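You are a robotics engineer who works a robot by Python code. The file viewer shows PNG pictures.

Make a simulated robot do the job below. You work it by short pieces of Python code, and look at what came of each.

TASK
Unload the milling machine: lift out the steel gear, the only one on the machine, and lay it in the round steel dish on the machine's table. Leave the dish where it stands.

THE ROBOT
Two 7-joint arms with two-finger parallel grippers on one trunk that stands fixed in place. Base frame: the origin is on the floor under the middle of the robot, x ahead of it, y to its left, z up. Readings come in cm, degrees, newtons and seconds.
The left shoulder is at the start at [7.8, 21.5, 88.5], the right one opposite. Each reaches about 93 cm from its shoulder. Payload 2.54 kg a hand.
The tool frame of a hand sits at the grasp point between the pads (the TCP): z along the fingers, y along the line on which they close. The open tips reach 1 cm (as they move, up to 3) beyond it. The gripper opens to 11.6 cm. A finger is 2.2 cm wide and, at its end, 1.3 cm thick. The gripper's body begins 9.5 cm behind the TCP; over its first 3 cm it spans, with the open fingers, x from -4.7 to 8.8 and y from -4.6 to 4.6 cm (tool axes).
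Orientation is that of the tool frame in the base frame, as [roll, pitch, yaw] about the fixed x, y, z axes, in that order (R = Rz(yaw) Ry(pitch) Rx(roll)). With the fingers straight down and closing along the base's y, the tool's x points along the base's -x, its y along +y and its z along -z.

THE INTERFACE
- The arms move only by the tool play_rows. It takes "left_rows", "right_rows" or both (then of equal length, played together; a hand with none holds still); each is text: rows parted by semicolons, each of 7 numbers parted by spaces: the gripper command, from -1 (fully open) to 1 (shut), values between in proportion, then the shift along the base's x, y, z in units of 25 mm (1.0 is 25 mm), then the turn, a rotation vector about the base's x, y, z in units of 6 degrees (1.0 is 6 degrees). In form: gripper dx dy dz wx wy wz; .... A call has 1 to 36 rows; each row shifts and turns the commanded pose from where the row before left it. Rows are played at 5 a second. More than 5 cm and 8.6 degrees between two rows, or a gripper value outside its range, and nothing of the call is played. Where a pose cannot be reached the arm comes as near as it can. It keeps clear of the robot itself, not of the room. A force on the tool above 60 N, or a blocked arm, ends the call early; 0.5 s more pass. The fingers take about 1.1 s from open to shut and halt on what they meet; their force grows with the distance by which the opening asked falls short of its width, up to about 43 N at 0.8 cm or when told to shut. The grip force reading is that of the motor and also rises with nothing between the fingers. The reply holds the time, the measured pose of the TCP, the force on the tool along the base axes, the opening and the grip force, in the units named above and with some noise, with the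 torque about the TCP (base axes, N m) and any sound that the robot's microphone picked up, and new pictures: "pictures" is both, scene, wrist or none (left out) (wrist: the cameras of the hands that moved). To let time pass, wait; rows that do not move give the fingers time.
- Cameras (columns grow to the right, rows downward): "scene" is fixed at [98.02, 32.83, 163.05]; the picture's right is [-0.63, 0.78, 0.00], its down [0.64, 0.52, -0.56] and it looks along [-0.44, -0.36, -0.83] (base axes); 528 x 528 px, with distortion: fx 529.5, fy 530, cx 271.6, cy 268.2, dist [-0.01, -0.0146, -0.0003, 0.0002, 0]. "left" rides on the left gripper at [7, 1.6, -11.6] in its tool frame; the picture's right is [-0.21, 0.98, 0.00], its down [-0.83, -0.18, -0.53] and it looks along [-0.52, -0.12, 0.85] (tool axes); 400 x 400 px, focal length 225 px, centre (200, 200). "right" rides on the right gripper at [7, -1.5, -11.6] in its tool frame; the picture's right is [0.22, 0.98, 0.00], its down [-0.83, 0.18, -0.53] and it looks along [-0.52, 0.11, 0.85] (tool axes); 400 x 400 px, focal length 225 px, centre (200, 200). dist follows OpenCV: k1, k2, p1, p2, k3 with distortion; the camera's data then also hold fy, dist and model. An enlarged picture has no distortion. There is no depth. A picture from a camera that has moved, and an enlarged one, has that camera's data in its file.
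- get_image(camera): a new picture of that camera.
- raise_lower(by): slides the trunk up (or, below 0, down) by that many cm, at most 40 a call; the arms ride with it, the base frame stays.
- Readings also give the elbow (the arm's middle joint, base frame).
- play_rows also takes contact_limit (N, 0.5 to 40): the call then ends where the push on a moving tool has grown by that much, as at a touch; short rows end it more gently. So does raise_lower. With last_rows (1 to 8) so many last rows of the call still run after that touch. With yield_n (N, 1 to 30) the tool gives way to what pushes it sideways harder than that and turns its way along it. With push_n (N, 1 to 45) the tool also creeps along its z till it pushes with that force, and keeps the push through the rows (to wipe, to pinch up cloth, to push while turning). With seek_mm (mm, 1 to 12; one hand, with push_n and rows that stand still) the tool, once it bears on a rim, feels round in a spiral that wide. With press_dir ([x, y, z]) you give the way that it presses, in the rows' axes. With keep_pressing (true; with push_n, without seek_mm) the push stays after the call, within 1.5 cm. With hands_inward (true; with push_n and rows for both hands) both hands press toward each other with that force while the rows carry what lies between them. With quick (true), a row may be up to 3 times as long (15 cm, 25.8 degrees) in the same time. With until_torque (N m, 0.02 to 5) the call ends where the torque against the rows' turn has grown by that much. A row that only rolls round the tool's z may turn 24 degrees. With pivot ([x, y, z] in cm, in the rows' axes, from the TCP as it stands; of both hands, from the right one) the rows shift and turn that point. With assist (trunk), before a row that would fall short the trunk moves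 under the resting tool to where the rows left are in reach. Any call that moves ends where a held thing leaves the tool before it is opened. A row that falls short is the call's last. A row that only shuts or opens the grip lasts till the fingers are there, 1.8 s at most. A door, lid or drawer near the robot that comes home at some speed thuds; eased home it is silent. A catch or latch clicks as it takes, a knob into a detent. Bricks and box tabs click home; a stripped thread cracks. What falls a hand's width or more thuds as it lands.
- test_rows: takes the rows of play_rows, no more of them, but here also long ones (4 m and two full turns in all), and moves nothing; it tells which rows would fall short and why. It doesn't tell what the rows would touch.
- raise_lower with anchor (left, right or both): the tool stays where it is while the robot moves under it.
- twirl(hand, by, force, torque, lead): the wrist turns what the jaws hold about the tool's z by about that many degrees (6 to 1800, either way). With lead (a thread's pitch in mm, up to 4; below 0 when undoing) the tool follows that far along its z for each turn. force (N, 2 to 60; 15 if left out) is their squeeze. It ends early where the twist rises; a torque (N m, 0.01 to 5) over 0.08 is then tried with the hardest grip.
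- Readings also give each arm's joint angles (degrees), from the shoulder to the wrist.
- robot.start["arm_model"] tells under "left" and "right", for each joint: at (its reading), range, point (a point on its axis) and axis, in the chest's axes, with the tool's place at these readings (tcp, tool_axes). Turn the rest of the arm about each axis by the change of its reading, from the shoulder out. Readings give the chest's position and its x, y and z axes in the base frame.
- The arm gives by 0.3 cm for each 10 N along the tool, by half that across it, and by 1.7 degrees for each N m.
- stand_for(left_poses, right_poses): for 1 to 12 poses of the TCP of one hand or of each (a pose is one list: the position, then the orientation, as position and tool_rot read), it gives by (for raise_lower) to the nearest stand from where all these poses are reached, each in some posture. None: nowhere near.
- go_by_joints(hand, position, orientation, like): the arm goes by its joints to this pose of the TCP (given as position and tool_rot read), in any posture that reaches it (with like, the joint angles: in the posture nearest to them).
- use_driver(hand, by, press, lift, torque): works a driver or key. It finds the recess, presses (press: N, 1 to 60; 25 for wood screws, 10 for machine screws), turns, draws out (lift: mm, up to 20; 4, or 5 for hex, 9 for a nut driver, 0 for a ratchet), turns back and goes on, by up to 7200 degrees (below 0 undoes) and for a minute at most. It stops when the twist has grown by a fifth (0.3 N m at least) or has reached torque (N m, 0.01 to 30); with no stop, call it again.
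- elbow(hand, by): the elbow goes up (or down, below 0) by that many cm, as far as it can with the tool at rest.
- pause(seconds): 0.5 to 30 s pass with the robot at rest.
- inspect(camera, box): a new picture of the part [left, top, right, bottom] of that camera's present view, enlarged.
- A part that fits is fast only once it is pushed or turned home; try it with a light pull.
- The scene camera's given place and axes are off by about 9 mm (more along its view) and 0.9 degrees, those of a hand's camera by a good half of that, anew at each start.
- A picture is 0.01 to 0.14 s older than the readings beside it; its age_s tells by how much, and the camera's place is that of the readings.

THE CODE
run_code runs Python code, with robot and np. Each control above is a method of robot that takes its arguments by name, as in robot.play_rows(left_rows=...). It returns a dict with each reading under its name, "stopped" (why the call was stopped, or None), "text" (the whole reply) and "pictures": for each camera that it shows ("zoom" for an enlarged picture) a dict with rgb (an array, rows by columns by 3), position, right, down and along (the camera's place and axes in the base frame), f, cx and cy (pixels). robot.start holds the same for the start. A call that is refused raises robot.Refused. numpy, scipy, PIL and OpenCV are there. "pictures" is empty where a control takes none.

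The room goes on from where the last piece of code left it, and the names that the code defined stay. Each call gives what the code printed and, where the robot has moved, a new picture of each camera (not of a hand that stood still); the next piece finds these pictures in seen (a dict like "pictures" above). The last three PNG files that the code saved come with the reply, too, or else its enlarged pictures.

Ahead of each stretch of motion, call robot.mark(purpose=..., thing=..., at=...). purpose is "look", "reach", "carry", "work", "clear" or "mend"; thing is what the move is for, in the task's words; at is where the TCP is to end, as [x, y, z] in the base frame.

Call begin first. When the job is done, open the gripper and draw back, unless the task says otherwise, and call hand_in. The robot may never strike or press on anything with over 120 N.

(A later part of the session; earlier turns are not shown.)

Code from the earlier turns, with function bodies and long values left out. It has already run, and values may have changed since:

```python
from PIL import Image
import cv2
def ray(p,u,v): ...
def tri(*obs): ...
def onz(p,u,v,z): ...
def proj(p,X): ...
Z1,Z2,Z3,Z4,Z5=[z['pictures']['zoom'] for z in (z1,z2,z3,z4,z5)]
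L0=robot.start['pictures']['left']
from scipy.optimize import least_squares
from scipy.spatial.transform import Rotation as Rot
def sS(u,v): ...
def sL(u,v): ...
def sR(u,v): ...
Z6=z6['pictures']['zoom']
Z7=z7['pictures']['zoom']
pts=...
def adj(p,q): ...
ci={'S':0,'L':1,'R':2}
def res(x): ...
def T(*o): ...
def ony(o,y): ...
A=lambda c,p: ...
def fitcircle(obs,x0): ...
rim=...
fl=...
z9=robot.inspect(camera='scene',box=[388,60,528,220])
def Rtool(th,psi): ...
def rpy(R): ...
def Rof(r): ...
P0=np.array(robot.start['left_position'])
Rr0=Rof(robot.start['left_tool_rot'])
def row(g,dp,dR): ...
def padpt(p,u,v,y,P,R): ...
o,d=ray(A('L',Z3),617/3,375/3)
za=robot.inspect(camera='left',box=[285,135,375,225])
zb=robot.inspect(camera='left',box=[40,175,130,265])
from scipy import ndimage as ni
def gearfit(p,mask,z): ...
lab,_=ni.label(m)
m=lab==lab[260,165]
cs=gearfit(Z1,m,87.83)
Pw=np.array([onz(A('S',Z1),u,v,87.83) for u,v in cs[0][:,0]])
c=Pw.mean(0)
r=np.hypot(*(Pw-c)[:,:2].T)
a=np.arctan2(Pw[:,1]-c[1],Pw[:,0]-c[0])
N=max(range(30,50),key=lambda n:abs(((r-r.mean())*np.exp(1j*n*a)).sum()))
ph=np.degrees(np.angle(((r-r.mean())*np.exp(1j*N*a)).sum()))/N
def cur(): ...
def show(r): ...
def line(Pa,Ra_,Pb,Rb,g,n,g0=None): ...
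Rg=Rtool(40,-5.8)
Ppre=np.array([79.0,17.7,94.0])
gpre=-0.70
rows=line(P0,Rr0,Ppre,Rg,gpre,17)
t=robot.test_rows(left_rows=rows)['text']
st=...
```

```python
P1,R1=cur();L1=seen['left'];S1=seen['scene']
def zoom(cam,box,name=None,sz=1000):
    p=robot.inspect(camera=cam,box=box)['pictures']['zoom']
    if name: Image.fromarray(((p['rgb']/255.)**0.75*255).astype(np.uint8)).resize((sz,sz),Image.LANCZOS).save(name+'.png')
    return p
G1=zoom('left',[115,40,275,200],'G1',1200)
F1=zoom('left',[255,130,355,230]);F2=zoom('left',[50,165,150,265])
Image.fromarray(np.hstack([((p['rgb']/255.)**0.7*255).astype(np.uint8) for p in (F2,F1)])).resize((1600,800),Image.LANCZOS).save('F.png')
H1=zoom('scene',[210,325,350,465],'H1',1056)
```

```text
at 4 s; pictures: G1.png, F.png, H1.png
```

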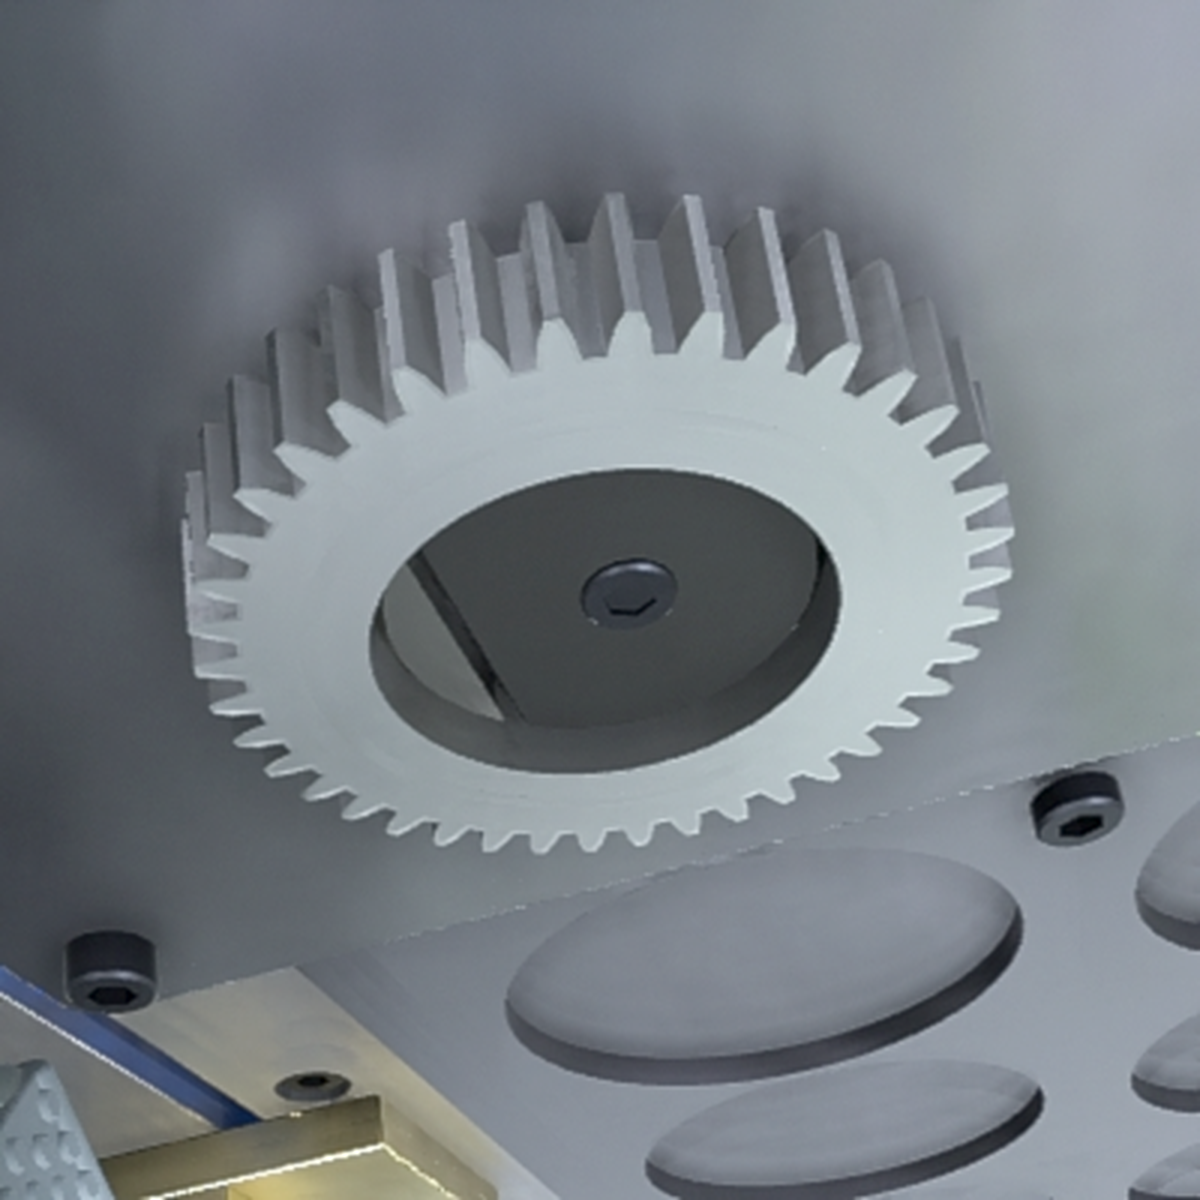

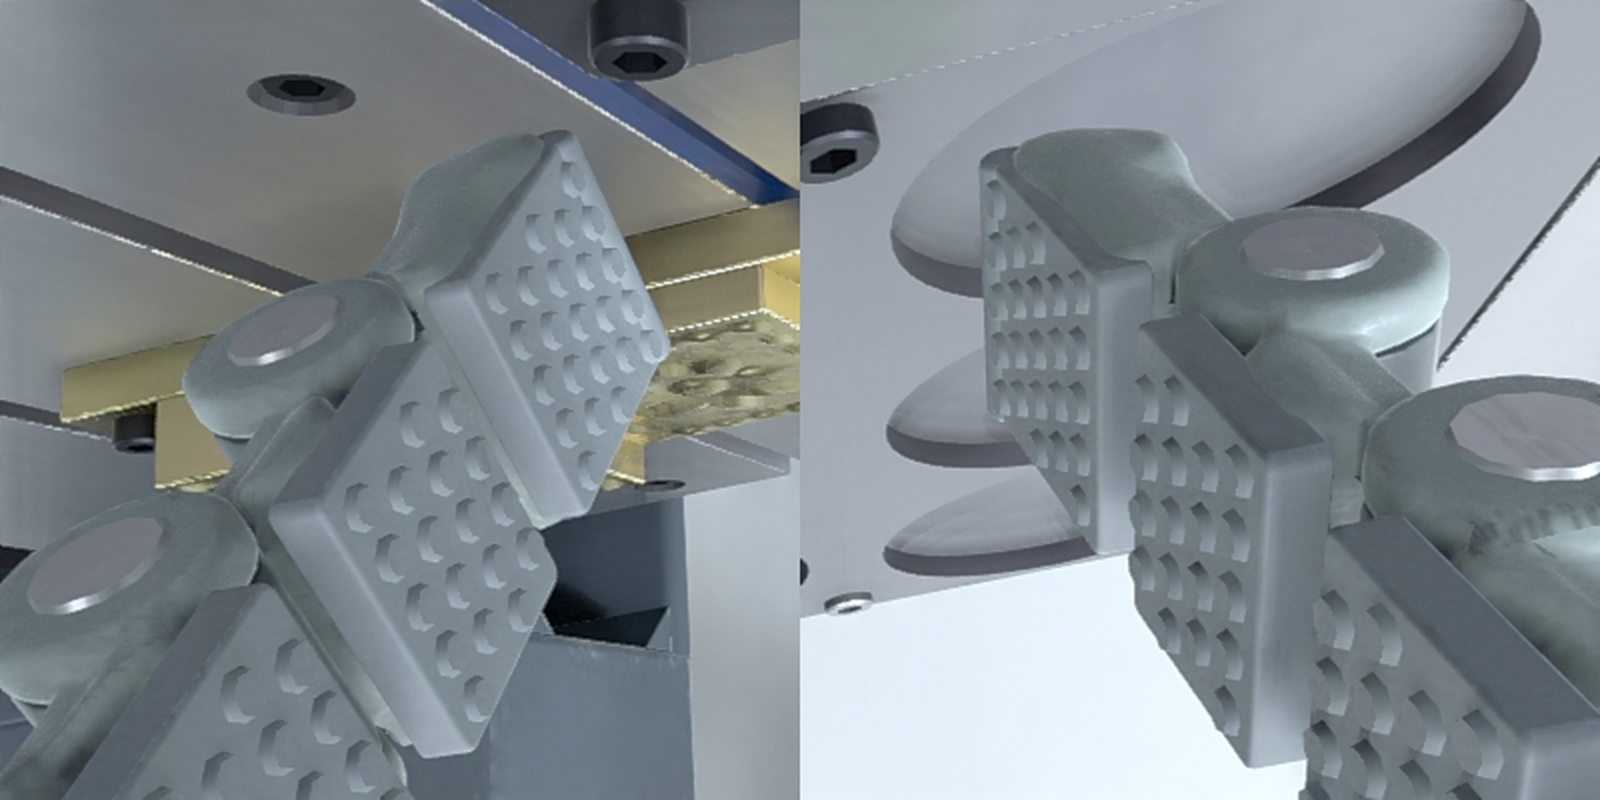

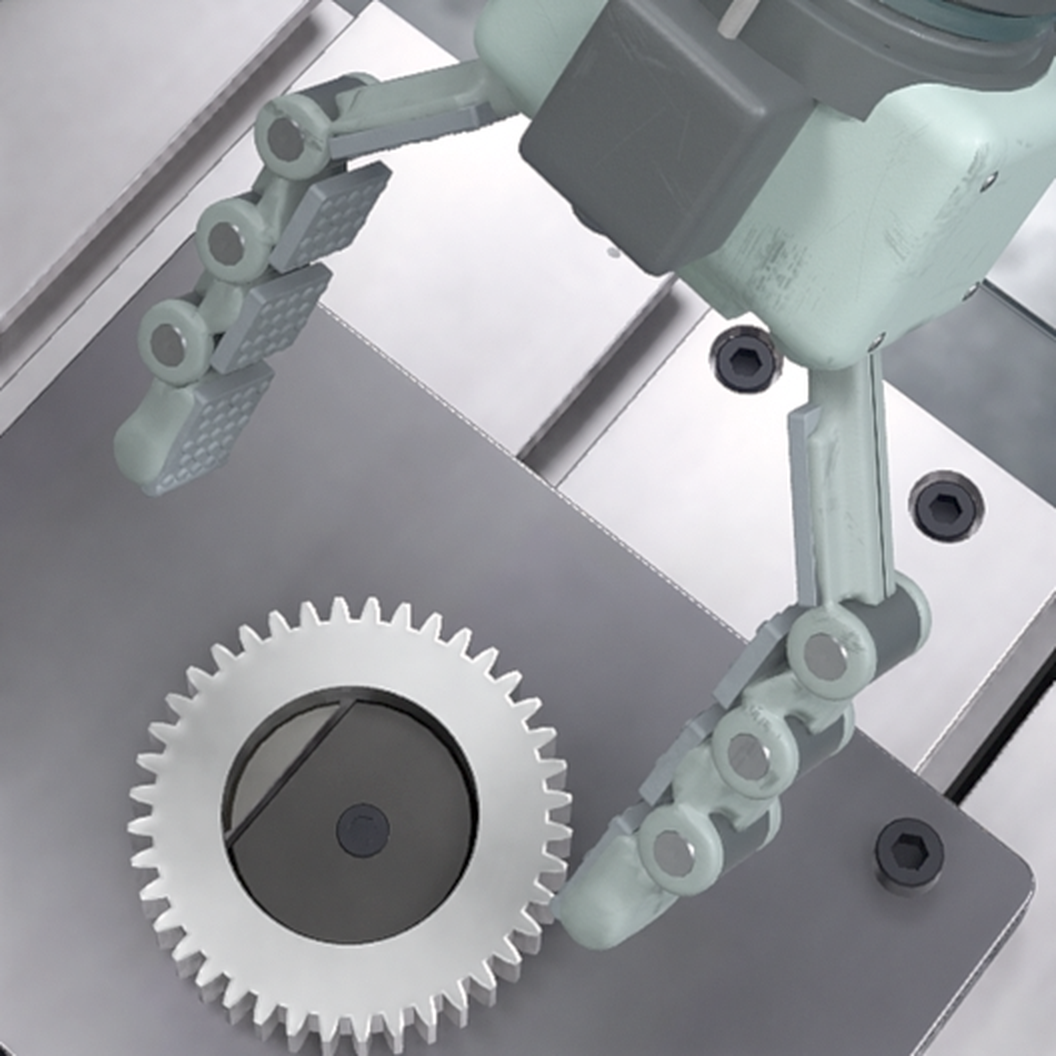

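```python
Za=za['pictures']['zoom'];Zb=zb['pictures']['zoom'];Z9=z9['pictures']['zoom']
def adjc(p,q):
    B=np.array([p['right'],p['down'],p['along']]).T
    return adj(p,np.r_[B@q[:3],B@q[3:]])
k=lambda u,v,s:((u+.5)/s-.5,(v+.5)/s-.5)
pts2={n:list(v) for n,v in pts.items() if n!='gear'}
pts2['boss'].append(('L',G1,*k(629,598,3)))
pts2['p2']=[('S',Z7,84,246),('L',Z3,*k(86,927,3)),('L',G1,*k(112,994,3))]
pts2['p3']=[('S',Z7,220,455),('L',Z3,*k(1020,905,3)),('R',Z4,218,282),('L',G1,*k(1081,824,3))]
pts2['p1']=[('S',H1,*k(909,850,2)),('L',Z3,*k(1177,212,3)),sR(761,802)]
pts2['t6'].append(('L',F2,*k(301,93,2)))
names=list(pts2)
X0=np.array([tri(*[o[1:] for o in pts2[n]])[0] for n in names])
def bore(p,thr,seed):
    m=ni.gaussian_filter(p['rgb'].astype(float).mean(2),0.7)<thr
    lab,_=ni.label(m);m=ni.binary_fill_holes(lab==lab[seed[1],seed[0]])
    c=max(cv2.findContours(m.astype(np.uint8),cv2.RETR_EXTERNAL,cv2.CHAIN_APPROX_NONE)[0],key=len)
    (cx,cy),(a,b),an=cv2.fitEllipse(c);a+=1;b+=1;print('ell',cx,cy,a,b)
    t=np.linspace(0,2*np.pi,8,endpoint=False);an=np.radians(an)
    return np.c_[cx+a/2*np.cos(t)*np.cos(an)-b/2*np.sin(t)*np.sin(an),cy+a/2*np.cos(t)*np.sin(an)+b/2*np.sin(t)*np.cos(an)]
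bores=[('S',Z1,bore(Z1,150,(270,300))),('L',Z3,bore(Z3,105,(200,190))),('R',Z4,bore(Z4,105,(220,200))),('L',G1,bore(G1,120,(200,175)))]
states=[(P0,Rr0,11.64),(P1,R1,9.89)]
pins=[(0,'L',Za,272,129,1,1,0),(0,'L',Zb,107,188,1,-1,0),
(0,'S',Z9,105,279,-1,-1,0),(0,'S',Z9,119,231,-1,-1,1),(0,'S',Z9,133,181,-1,-1,2),(0,'S',Z9,431,448,-1,1,0),(0,'S',Z9,458,405,-1,1,1),(0,'S',Z9,487,358,-1,1,2),
(1,'L',F2,*k(282,327,2),1,-1,0),(1,'L',F2,*k(96,562,2),1,-1,1),(1,'L',F1,*k(511,244,2),1,1,0),
(1,'S',H1,*k(168,345,2),-1,-1,0),(1,'S',H1,*k(227,243,2),-1,-1,1),(1,'S',H1,*k(287,139,2),-1,-1,2),(1,'S',H1,*k(674,854,2),-1,1,0),(1,'S',H1,*k(749,756,2),-1,1,1),(1,'S',H1,*k(826,657,2),-1,1,2)]
def res2(x):
    q=x[:18].reshape(3,6);gc=x[18:22];f=x[22:30];X=x[30:].reshape(-1,3);r=[]
    def add(c,p,u,v,Xw):
        o,d=ray(adjc(p,q[ci[c]]),u,v);e=Xw-o;e/=np.linalg.norm(e);r.extend((e-d)/(0.001 if c=='S' else 0.0025))
    for i,n in enumerate(names):
        for c,p,u,v in pts2[n]: add(c,p,u,v,X[i])
    for s,c,p,u,v,sx,sy,j in pins:
        P,R,w=states[s];add(c,p,u,v,P+R.apply([sx*f[0],sy*(w/2+f[1+j]),f[4+s]-[0,f[6],f[7]][j]]))
    for c,p,uv in bores:
        pa=adjc(p,q[ci[c]]);D=np.linalg.norm(pa['position']-gc[:3])
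        for u,v in uv:
            Pp=onz(pa,u,v,gc[2]);r.append((np.hypot(*(Pp-gc[:3])[:2])-gc[3])/D/(0.001 if c=='S' else 0.004))
    r+=list(q[0,:3]/0.7)+list(q[0,3:]/0.6)
    for j in(1,2): r+=list(q[j,:3]/0.35)+list(q[j,3:]/0.35)
    zt=X[:6,2];r+=list((zt-zt.mean())/0.1)
    return np.array(r)
sol=least_squares(res2,np.r_[np.zeros(18),81.5,17.5,87.8,2.4,1.2,1,1,1,-2.5,-1.7,2.2,4.4,X0.ravel()])
x=sol.x;Q2=x[:18].reshape(3,6);sd=np.sqrt(np.diag(np.linalg.inv(sol.jac.T@sol.jac)))
print(Q2.round(2),sol.cost);print('gear',x[18:22].round(2),sd[18:22].round(2));print('fing',x[22:30].round(2),sd[22:30].round(2))
for n,X in zip(names,x[30:].reshape(-1,3)):print(n,X.round(2))
B=lambda c,p:adjc(p,Q2[ci[c]]);gc=x[18:21].copy()
for uv in [(572,133),(672,352),(464,293),(585,513)]:print(padpt(B('L',F2),*k(*uv,2),-9.89/2,P1,R1))
for uv in [(181,165),(187,415),(303,280),(298,552)]:print(padpt(B('L',F1),*k(*uv,2),9.89/2,P1,R1))
for uv in [(292,69),(353,194)]:print(padpt(B('L',Zb),*uv,-5.82,P0,Rr0))
for uv in [(52,76),(51,222)]:print(padpt(B('L',Za),*uv,5.82,P0,Rr0))
t=onz(B('L',G1),*k(634,313,3),gc[2]);o,d=ray(B('L',G1),*k(615,194,3));print('tooth',t,np.linalg.norm(t-gc),'gear bottom',o+d*(t[0]-o[0])/d[0])
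rim2=[(B(c,p),o[1]) for (c,p),o in zip((('S',Z2),('R',Z5),('L',Z6)),rim)];fl2=[(B(c,p),o[1]) for (c,p),o in zip((('S',Z2),('R',Z5),('L',Z6)),fl)]
print(fitcircle(rim2,[79,-12,89,7]),fitcircle(fl2,[79,-12,86,6]))
```

```text
ell 270.35870361328125 254.4817352294922 163.53709411621094 165.71847534179688
ell 205.72743225097656 214.24526977539062 75.07991027832031 115.39789581298828
ell 196.1816864013672 207.1537322998047 53.69329833984375 103.4019546508789
ell 200.93765258789062 206.6896514892578 100.17974090576172 159.59393310546875
[[ 0.62  0.66  1.04  0.06  0.11 -0.82]
 [ 0.11  0.19  0.35 -0.35  0.09  0.02]
 [ 0.24 -0.05  0.22  0.35  0.13  0.02]] 22.38130065856009
gear [81.11 17.69 87.78  2.41] [0.17 0.05 0.2  0.02]
fing [ 1.18  1.31  1.34  1.4  -1.95 -0.93  2.42  4.82] [0.1  0.04 0.04 0.04 0.23 0.23 0.05 0.06]
t1 [68.2  17.22 84.97]
t2 [68.1  22.27 84.99]
t3 [76.36 30.96 84.99]
t4 [ 68.31 -16.51  84.97]
t5 [68.36 -9.97 84.98]
t6 [88.61  1.44 85.  ]
p3 [89.7  22.53 86.65]
p1 [74.83 25.98 87.14]
p2 [86.38  8.77 87.25]
b1 [ 97.68 -10.38  86.77]
b2 [103.1    6.46  86.52]
boss [81.12 18.   87.33]
dishfloor [ 79.11 -12.02  86.23]
strip1 [52.74  4.92 64.7 ]
[ 1.04 -4.94  1.69]
[-1.18 -4.95  1.68]
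[ 1.1  -4.94 -0.79]
[-0.99 -4.95 -0.72]
[1.24 4.94 1.16]
[-0.88  4.94  1.22]
[ 1.47  4.94 -1.37]
[-0.55  4.94 -1.3 ]
[ 1.07 -5.82  0.55]
[-1.1  -5.82  0.47]
[0.95 5.82 0.84]
[-1.23  5.82  0.81]
tooth [77.25679435 19.06662359 87.77512242] 4.09606438152332 gear bottom [77.25679435 19.07615576 86.53874106]
(array([ 79.09, -12.17,  89.14,   7.53]), np.float64(0.23)) (array([ 79.09, -12.12,  86.26,   6.33]), np.float64(0.13))
at 4 s; pictures: none, as the robot has not moved
```

```python
for p in (L1,G1,F1,F2): print(R1.inv().apply(p['position']-P1).round(2),R1.inv().apply(p['along']).round(4))
for p in (L0,Za,Zb): print(Rr0.inv().apply(p['position']-P0).round(2),Rr0.inv().apply(p['along']).round(4))
Pg=np.array([80.52,17.75,89.12]);gw=lambda w:1-2*w/11.63
rows=line(Ppre,Rg,Pg,Rg,gw(9.2),7)
robot.mark(purpose='reach',thing='steel gear',at=Pg.tolist())
st=robot.play_rows(left_rows=rows,contact_limit=6);show(st)
P2,R2=cur()
G2=zoom('left',[85,70,335,320],'G2',1200)
H2=zoom('scene',[200,365,320,485],'H2',1056)
```

```text
[  7.06   1.51 -11.51] [-0.522  -0.115   0.8451]
[  7.06   1.51 -11.51] [-0.522  -0.115   0.8451]
[  7.06   1.51 -11.51] [-0.522  -0.115   0.8451]
[  7.06   1.51 -11.51] [-0.522  -0.115   0.8451]
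[  7.01   1.37 -11.7 ] [-0.5202 -0.1165  0.8461]
[  7.01   1.37 -11.7 ] [-0.5202 -0.1165  0.8461]
[  7.01   1.37 -11.7 ] [-0.5202 -0.1165  0.8461]
{'stopped': None, 'time': 6.5, 'left_position': [80.42, 17.67, 89.1], 'left_tool_rot': [180.0, 40.0, 174.1], 'left_ft_force': [0.1, -0.7, -0.2], 'left_torque': [0.03, -0.01, -0.01], 'left_grip_width': 9.21, 'left_finger_force': 0.0, 'left_joint angles': [123.8, 25.2, -121.7, 63.8, -75.2, 54.7, -149.7], 'left_elbow': [35.18, 34.7, 105.55], "left joints allow a turn about the tool's z of": [20.0, -330.0], 'chest position': [4.68, 0.11, 88.48]}
at 6 s; pictures: scene, left, G2.png, H2.png
```

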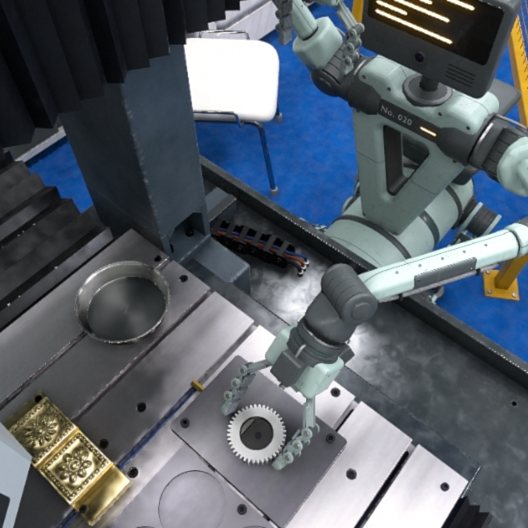

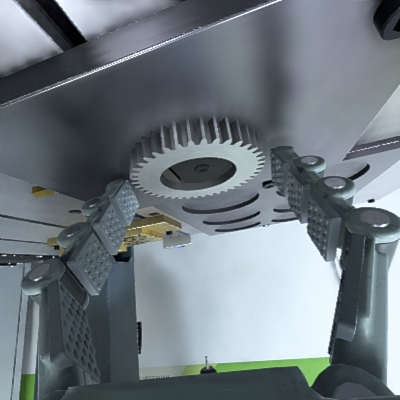

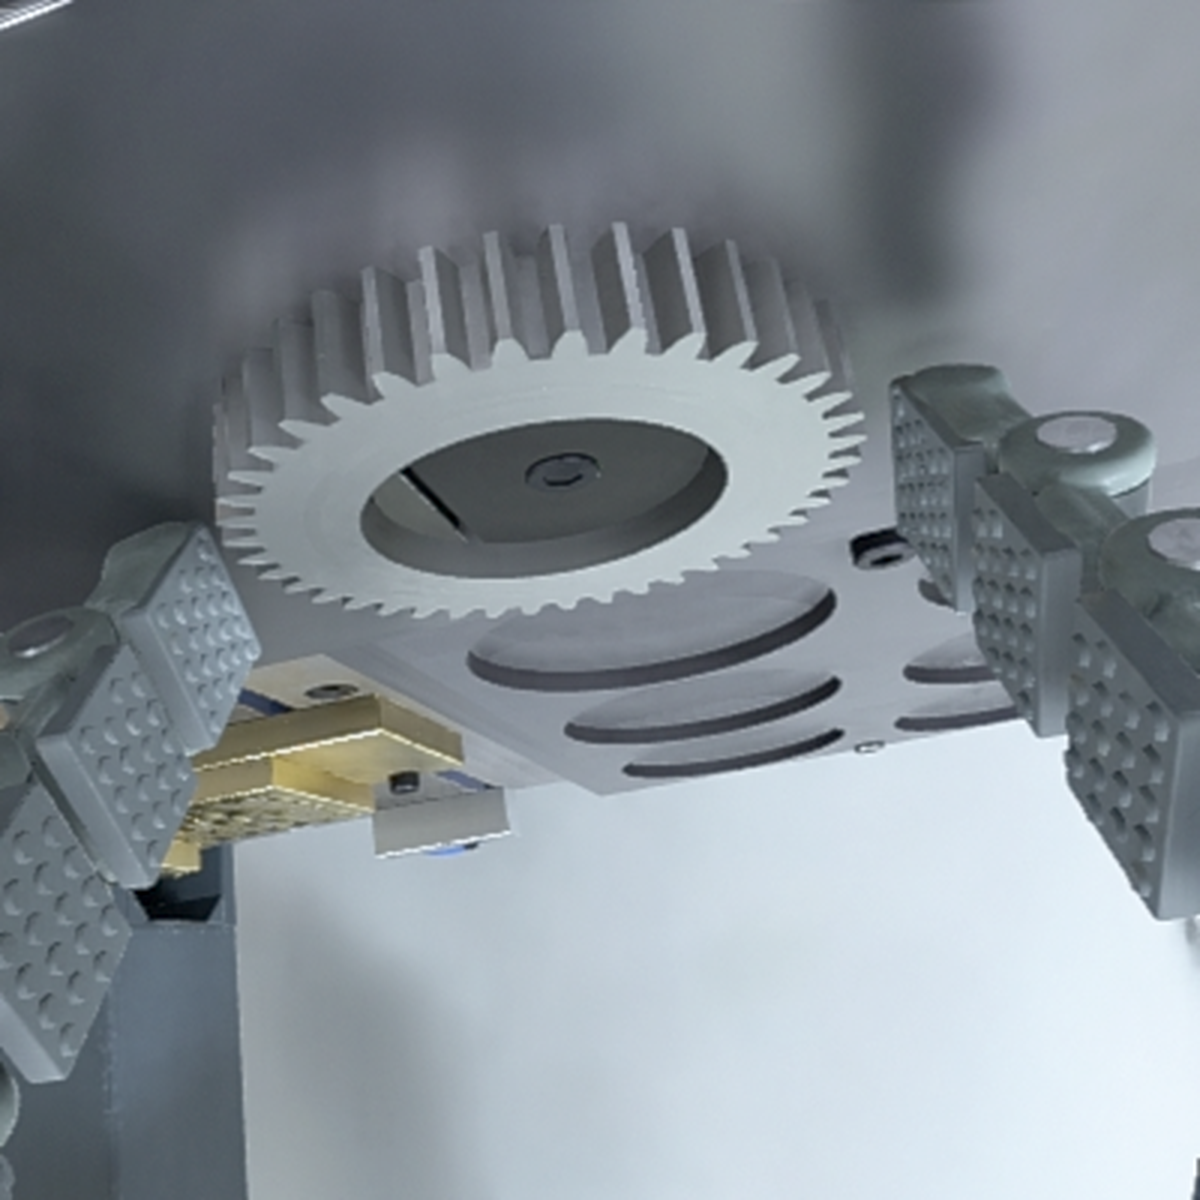

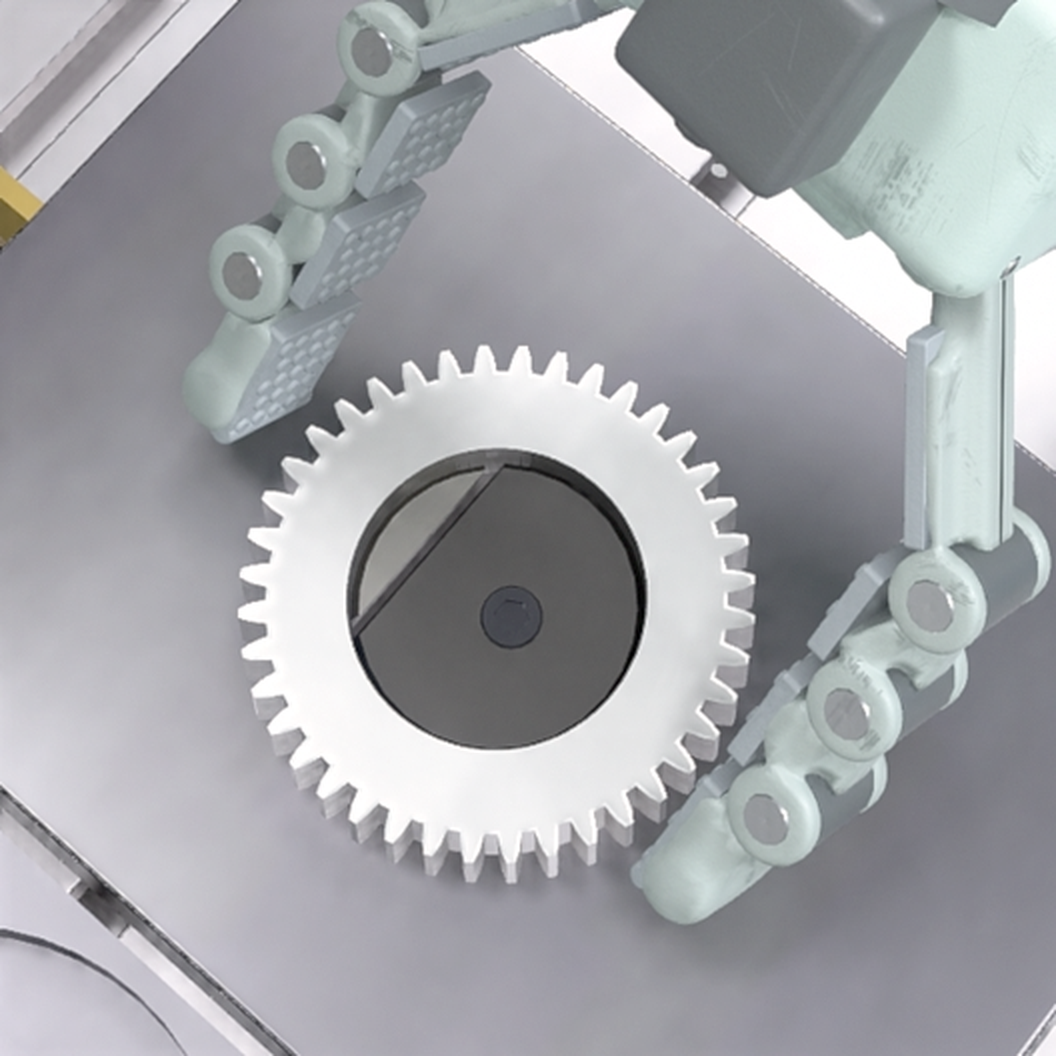

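```python
def T2(*o): return tri(*[(B(c,p),u,v) for c,p,u,v in o])
print('-y low',T2(('L',G2,*k(203,527,3)),('S',H2,*k(302,405,2))))
print('-y far',T2(('L',G2,*k(261,648,3)),('S',H2,*k(228,442,2))))
print('+y far',T2(('L',G2,*k(896,535,3)),('S',H2,*k(632,880,2))))
b2=bore(G2,120,(185,150));b3=bore(H2,150,(250,340))
print(fitcircle([(B('L',G2),b2),(B('S',H2),b3)],[81,17.7,87.8,2.4]))
for uv,s in [((203,527),-1),((261,648),-1),((892,388),1),((896,535),1)]:
    q=padpt(B('L',G2),*k(*uv,3),s*9.21/2,P2,R2);print(q,(P2+R2.apply(q)).round(2))
```

```text
-y low (array([80.62, 13.01, 87.06]), [0.03, 0.03])
-y far (array([82.16, 12.91, 88.43]), [0.01, 0.01])
+y far (array([83.23, 22.19, 88.48]), [0.05, 0.05])
ell 180.30699157714844 165.6655731201172 50.890533447265625 125.29232025146484
ell 248.0103302001953 299.0233154296875 150.26718139648438 151.97972106933594
(array([81.12, 17.69, 87.82,  2.41]), np.float64(0.03))
[ 0.82 -4.6   1.92] [80.55 13.03 87.1 ]
[-1.34 -4.61  2.05] [82.28 12.84 88.39]
[1.11 4.61 1.19] [80.81 22.26 87.47]
[-1.05  4.61  1.39] [82.58 22.08 88.71]
at 6 s; pictures: none, as the robot has not moved
```

```python
I=Rot.identity();dP=np.array([-0.17,0.02,0.0]);Pg2=Pg+dP
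robot.mark(purpose='reach',thing='steel gear',at=Pg2.tolist())
st=robot.play_rows(left_rows=';'.join([row(1,dP,I)]+[row(1,[0,0,0],I)]*2));show(st)
G3=zoom('left',[85,70,335,320],'G3',900)
H3=zoom('scene',[200,365,320,485],'H3',1056)
```

```text
{'stopped': None, 'time': 7.8, 'left_position': [80.25, 17.81, 89.24], 'left_tool_rot': [180.0, 40.2, 174.0], 'left_ft_force': [0.1, 1.1, 3.1], 'left_mean force': [0.28, 0.08, 1.35], 'left_torque': [0.02, 0.07, -0.03], 'left_grip_width': 8.12, 'left_finger_force': 42.0, 'left_joint angles': [124.1, 25.6, -121.8, 64.6, -75.5, 54.7, -149.3], 'left_elbow': [35.11, 35.02, 105.37], "left joints allow a turn about the tool's z of": [20.0, -330.0], 'chest position': [4.67, 0.11, 88.49]}
at 8 s; pictures: scene, left, G3.png, H3.png
```

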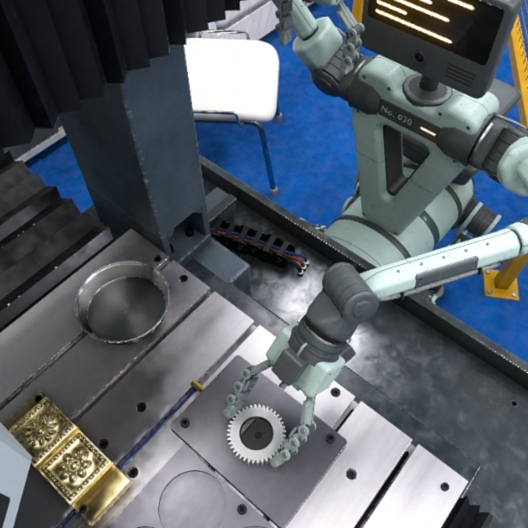

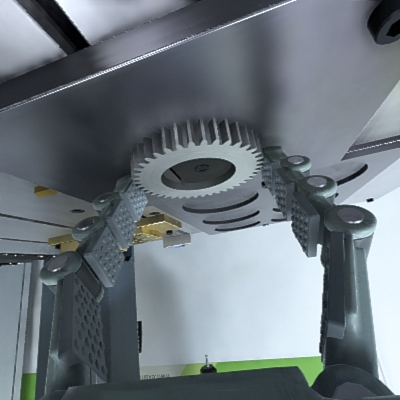

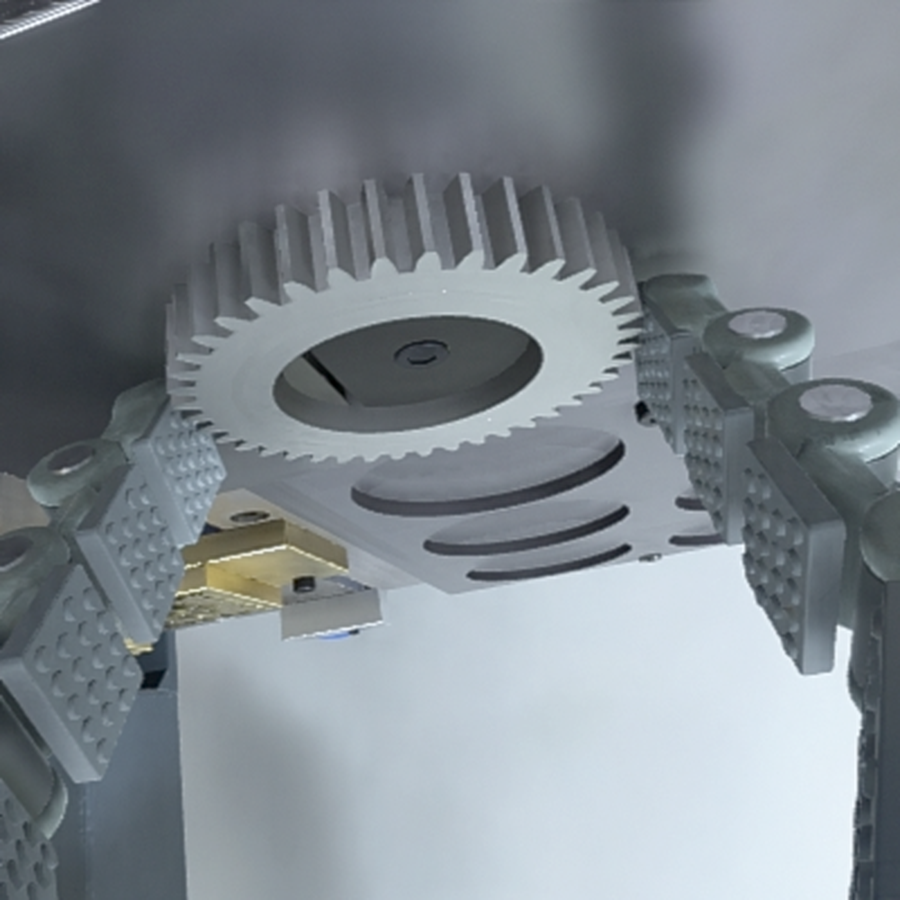

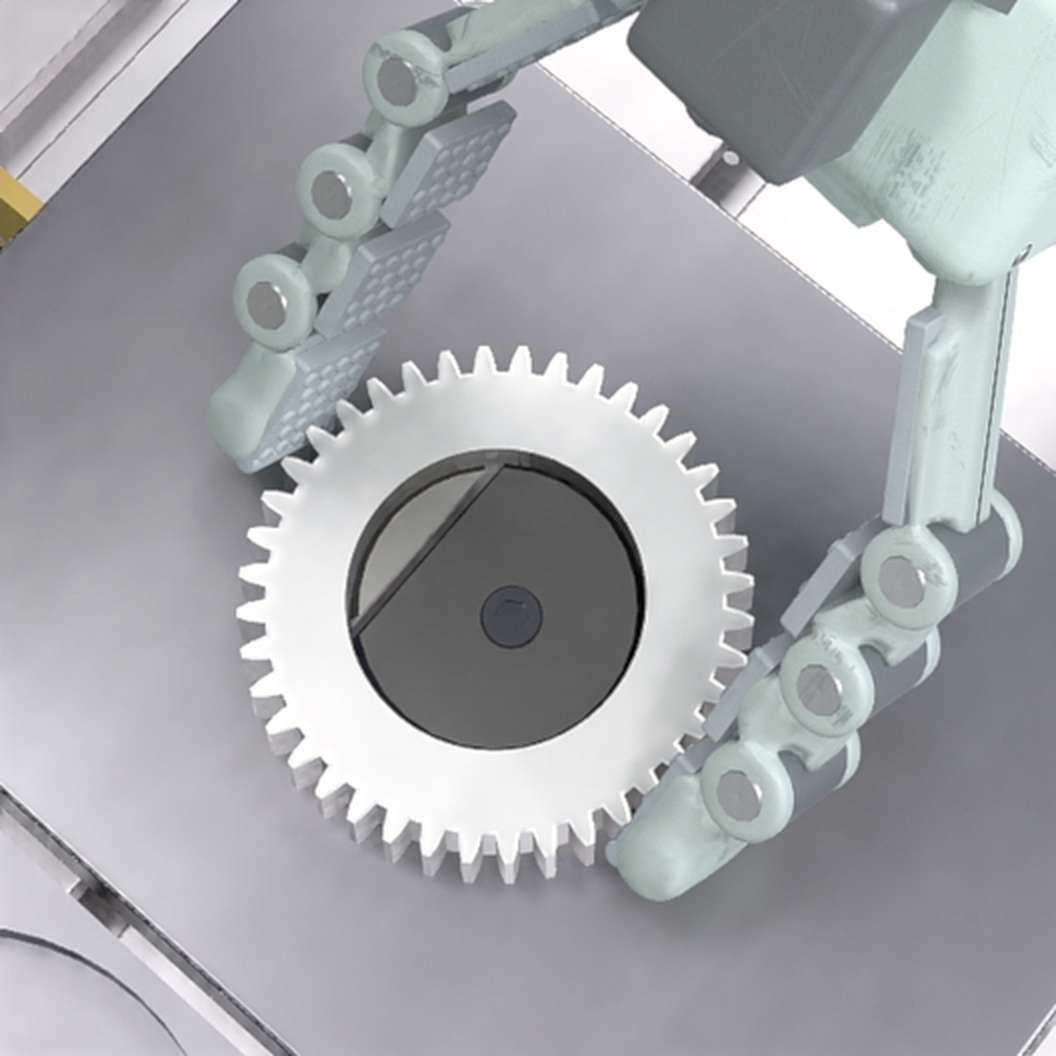

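```python
Pl=Pg2+[0,0,3.5]
robot.mark(purpose='carry',thing='steel gear',at=Pl.tolist())
st=robot.play_rows(left_rows=line(Pg2,Rg,Pl,Rg,1,6),contact_limit=15);show(st)
P4,R4=cur()
G4=zoom('left',[85,70,335,320],'G4',900)
H4=zoom('scene',[200,365,320,485],'H4',1056)
```

```text
{'stopped': None, 'time': 9.8, 'left_position': [80.28, 17.83, 92.82], 'left_tool_rot': [179.8, 40.0, 174.1], 'left_ft_force': [0.7, -0.2, -2.6], 'left_torque': [0.0, 0.01, 0.0], 'left_grip_width': 8.12, 'left_finger_force': 41.7, 'left_joint angles': [125.3, 24.3, -119.5, 60.3, -73.5, 58.8, -152.6], 'left_elbow': [35.07, 34.18, 106.55], "left joints allow a turn about the tool's z of": [20.0, -330.0], 'chest position': [4.7, 0.12, 88.48]}
at 10 s; pictures: scene, left, G4.png, H4.png
```

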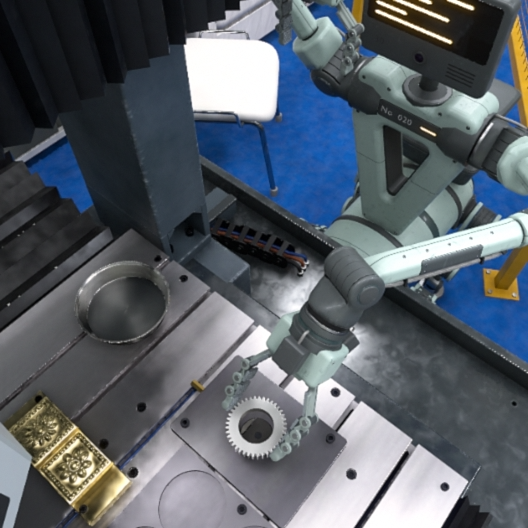

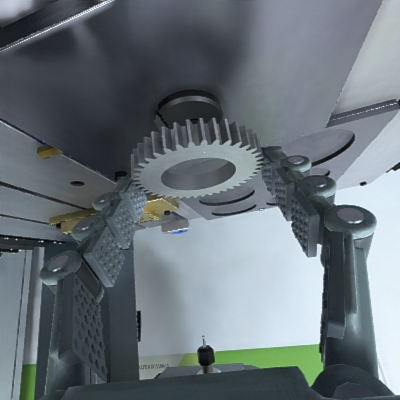

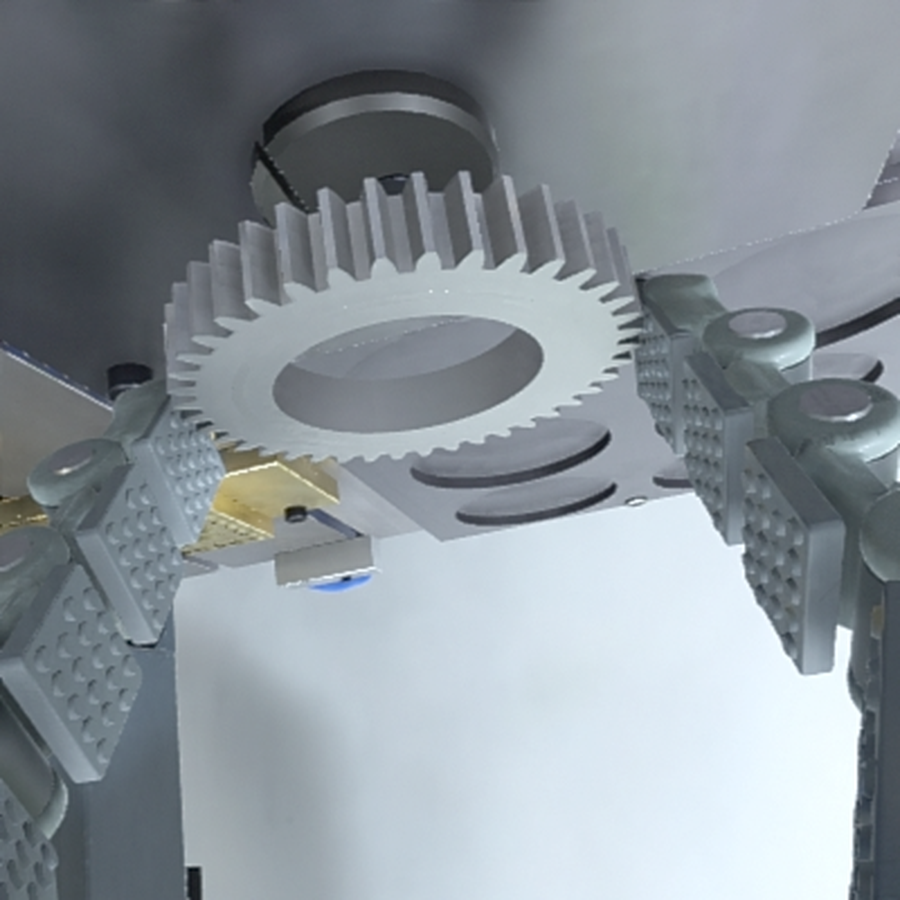

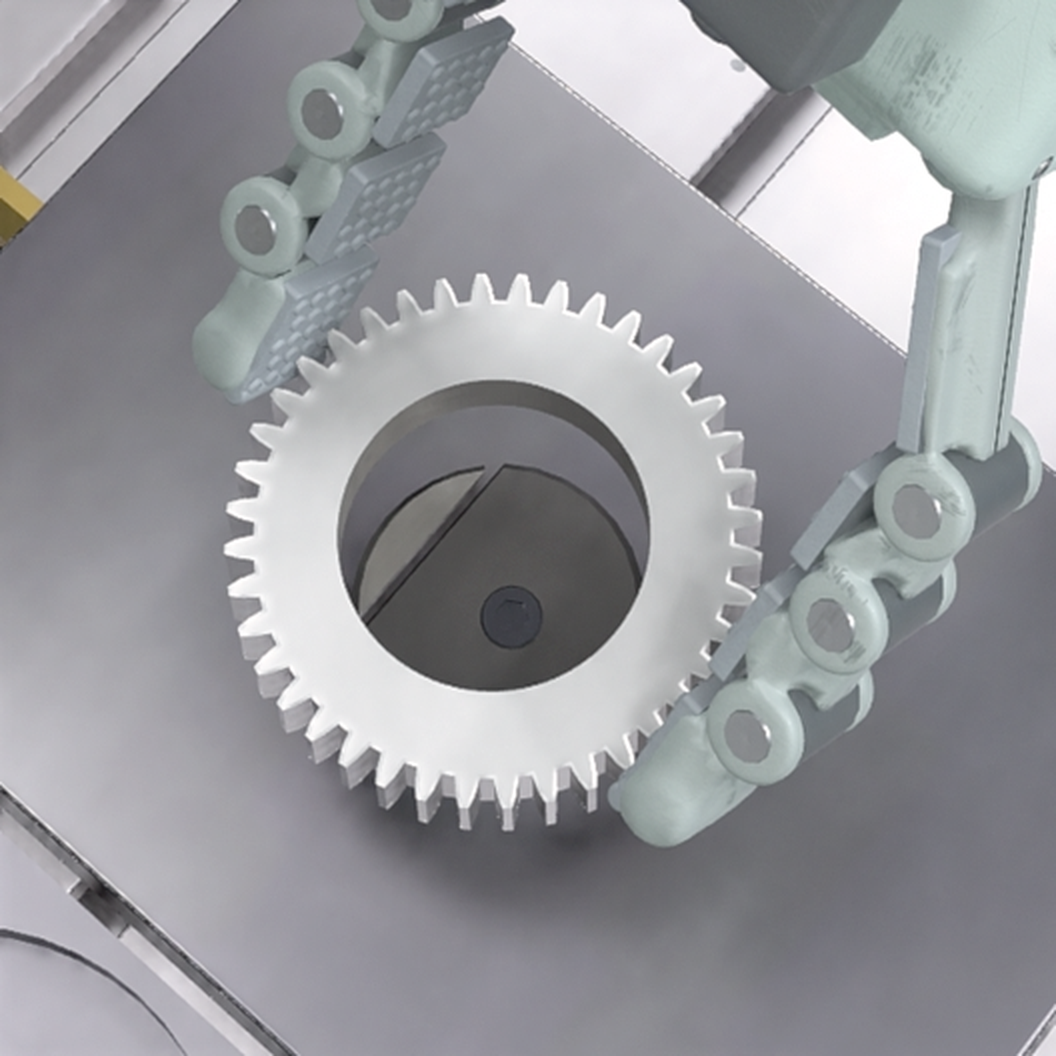

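```python
Rd=Rtool(40,-22);Pd=np.array([78.97,-12.10,93.3])
n=15;t=np.linspace(0,1,n+1);s=t*t*(3-2*t)
path=Pl+np.outer(s,Pd-Pl);path[:,2]+=1.5*np.sin(np.pi*s)
w=(Rd*Rg.inv()).as_rotvec()
rows=';'.join(row(1,path[i+1]-path[i],Rot.from_rotvec(w*(s[i+1]-s[i]))) for i in range(n))
tt=robot.test_rows(left_rows=rows+';'+row(1,[0,0,-4.6],I))['text'];print(tt)
if 'every row' in tt:
    robot.mark(purpose='carry',thing='steel gear',at=[78.97,-12.1,88.9])
    st=robot.play_rows(left_rows=rows);show(st)
    P5,R5=cur()
    G5=zoom('left',[70,30,330,290],'G5',1200)
    H5=zoom('scene',[60,225,195,360],'H5',1056)
```

```text
every row is in reach
{'stopped': None, 'time': 13.1, 'left_position': [78.89, -12.18, 93.32], 'left_tool_rot': [-179.5, 39.8, 158.1], 'left_ft_force': [0.2, -0.1, -2.9], 'left_torque': [-0.03, 0.04, 0.0], 'left_grip_width': 8.12, 'left_finger_force': 42.2, 'left_joint angles': [117.3, -10.1, -109.2, 31.0, -68.5, 63.3, -160.4], 'left_elbow': [38.22, 13.55, 103.72], "left joints allow a turn about the tool's z of": [10.0, -340.0], 'chest position': [4.71, 0.09, 88.45]}
at 13 s; pictures: scene, left, G5.png, H5.png
```

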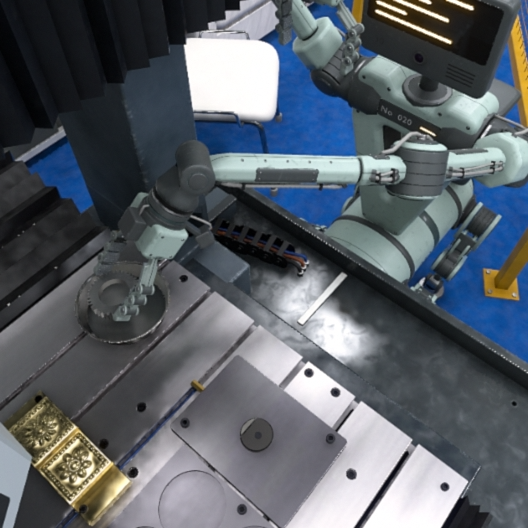

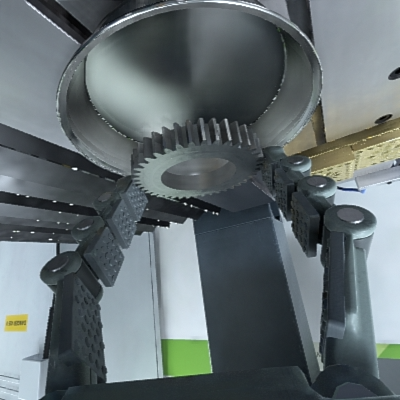

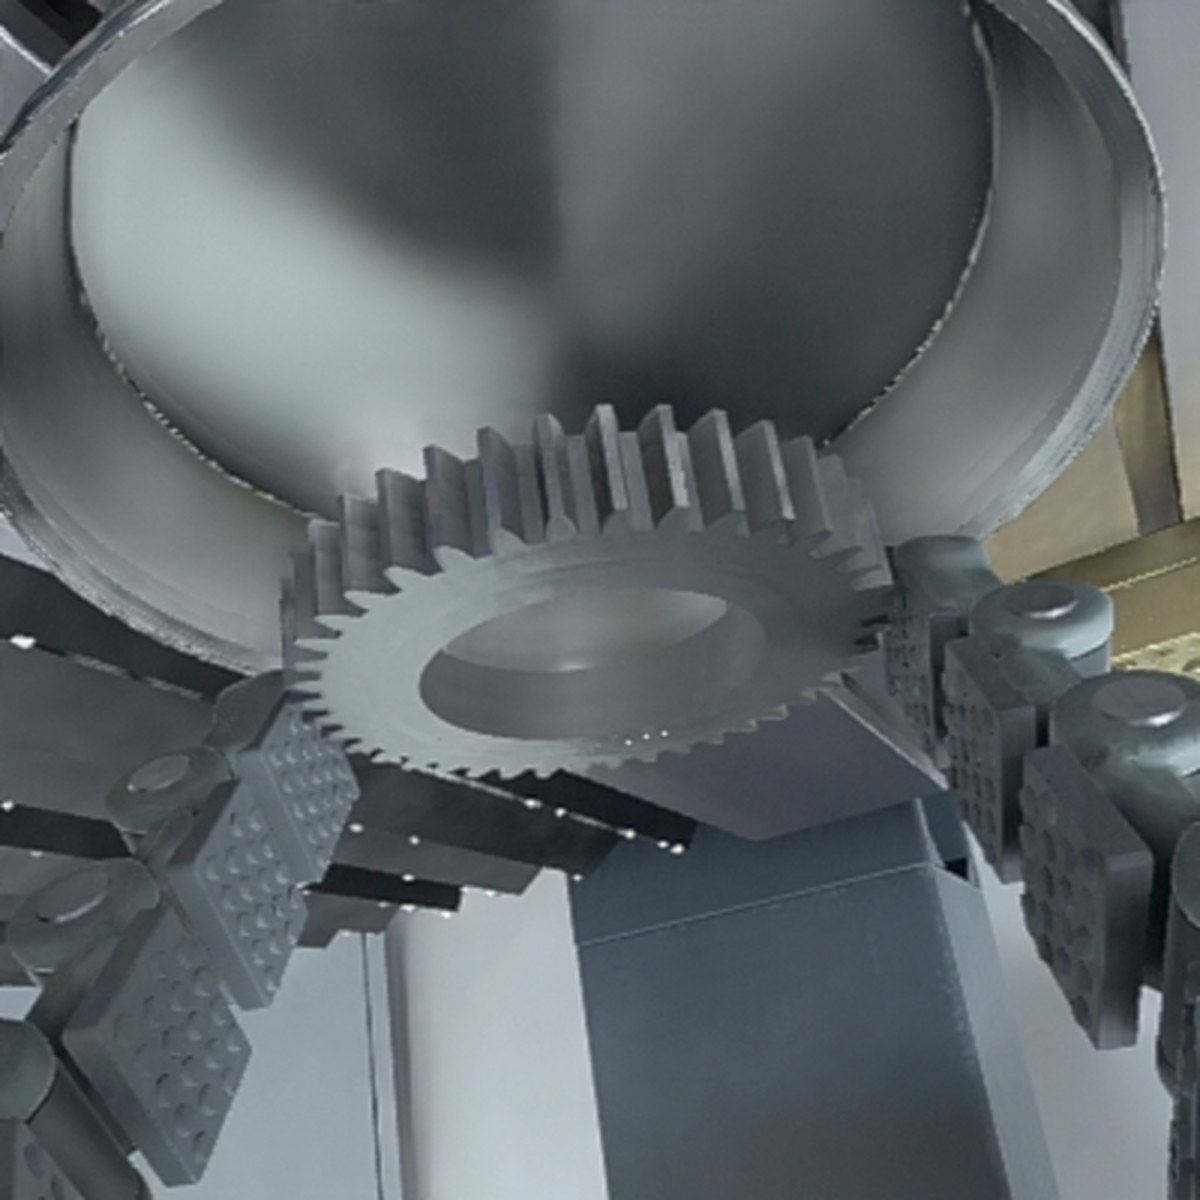

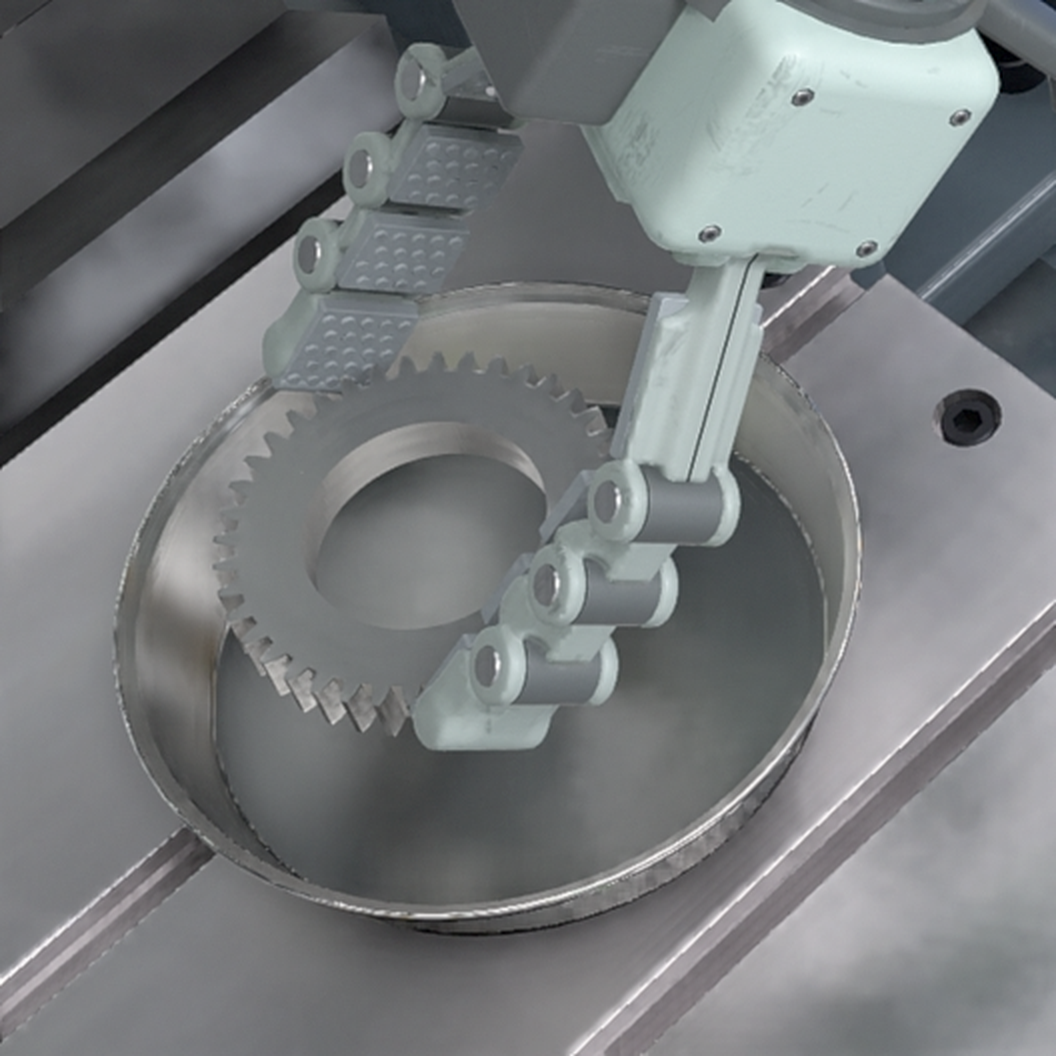

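```python
fl3=[(B('L',G5),[k(*uv,3) for uv in [(73,170),(81,295),(140,396),(215,466),(300,512),(830,443),(900,378),(965,275),(994,140),(975,30)]]),fl2[0],(B('S',H5),[k(*uv,2) for uv in [(216,720),(250,830),(826,620),(790,510),(226,630)]])]
print('floor',fitcircle(fl3,[79,-12,86,6]))
L5=seen['left']
rim3=[(B('L',G5),[k(*uv,3) for uv in [(1166,230),(1125,85),(1140,380),(1040,497),(100,608),(230,672),(10,530),(45,85)]]),rim2[0],(B('L',L5),[(56,105)])]
print('rim',fitcircle(rim3,[79,-12,89,7.5]))
print('pins',[ (proj(B('S',H5),P5+R5.apply([-1.18,sy*(4.06+1.31),-0.3]))*2+.5).round() for sy in(-1,1)])
```

```text
floor (array([ 79.14, -12.03,  86.25,   6.37]), np.float64(0.12))
rim (array([ 79.09, -11.97,  89.31,   7.52]), np.float64(0.14))
pins [array([317., 254.]), array([495., 670.])]
at 13 s; pictures: none, as the robot has not moved
```

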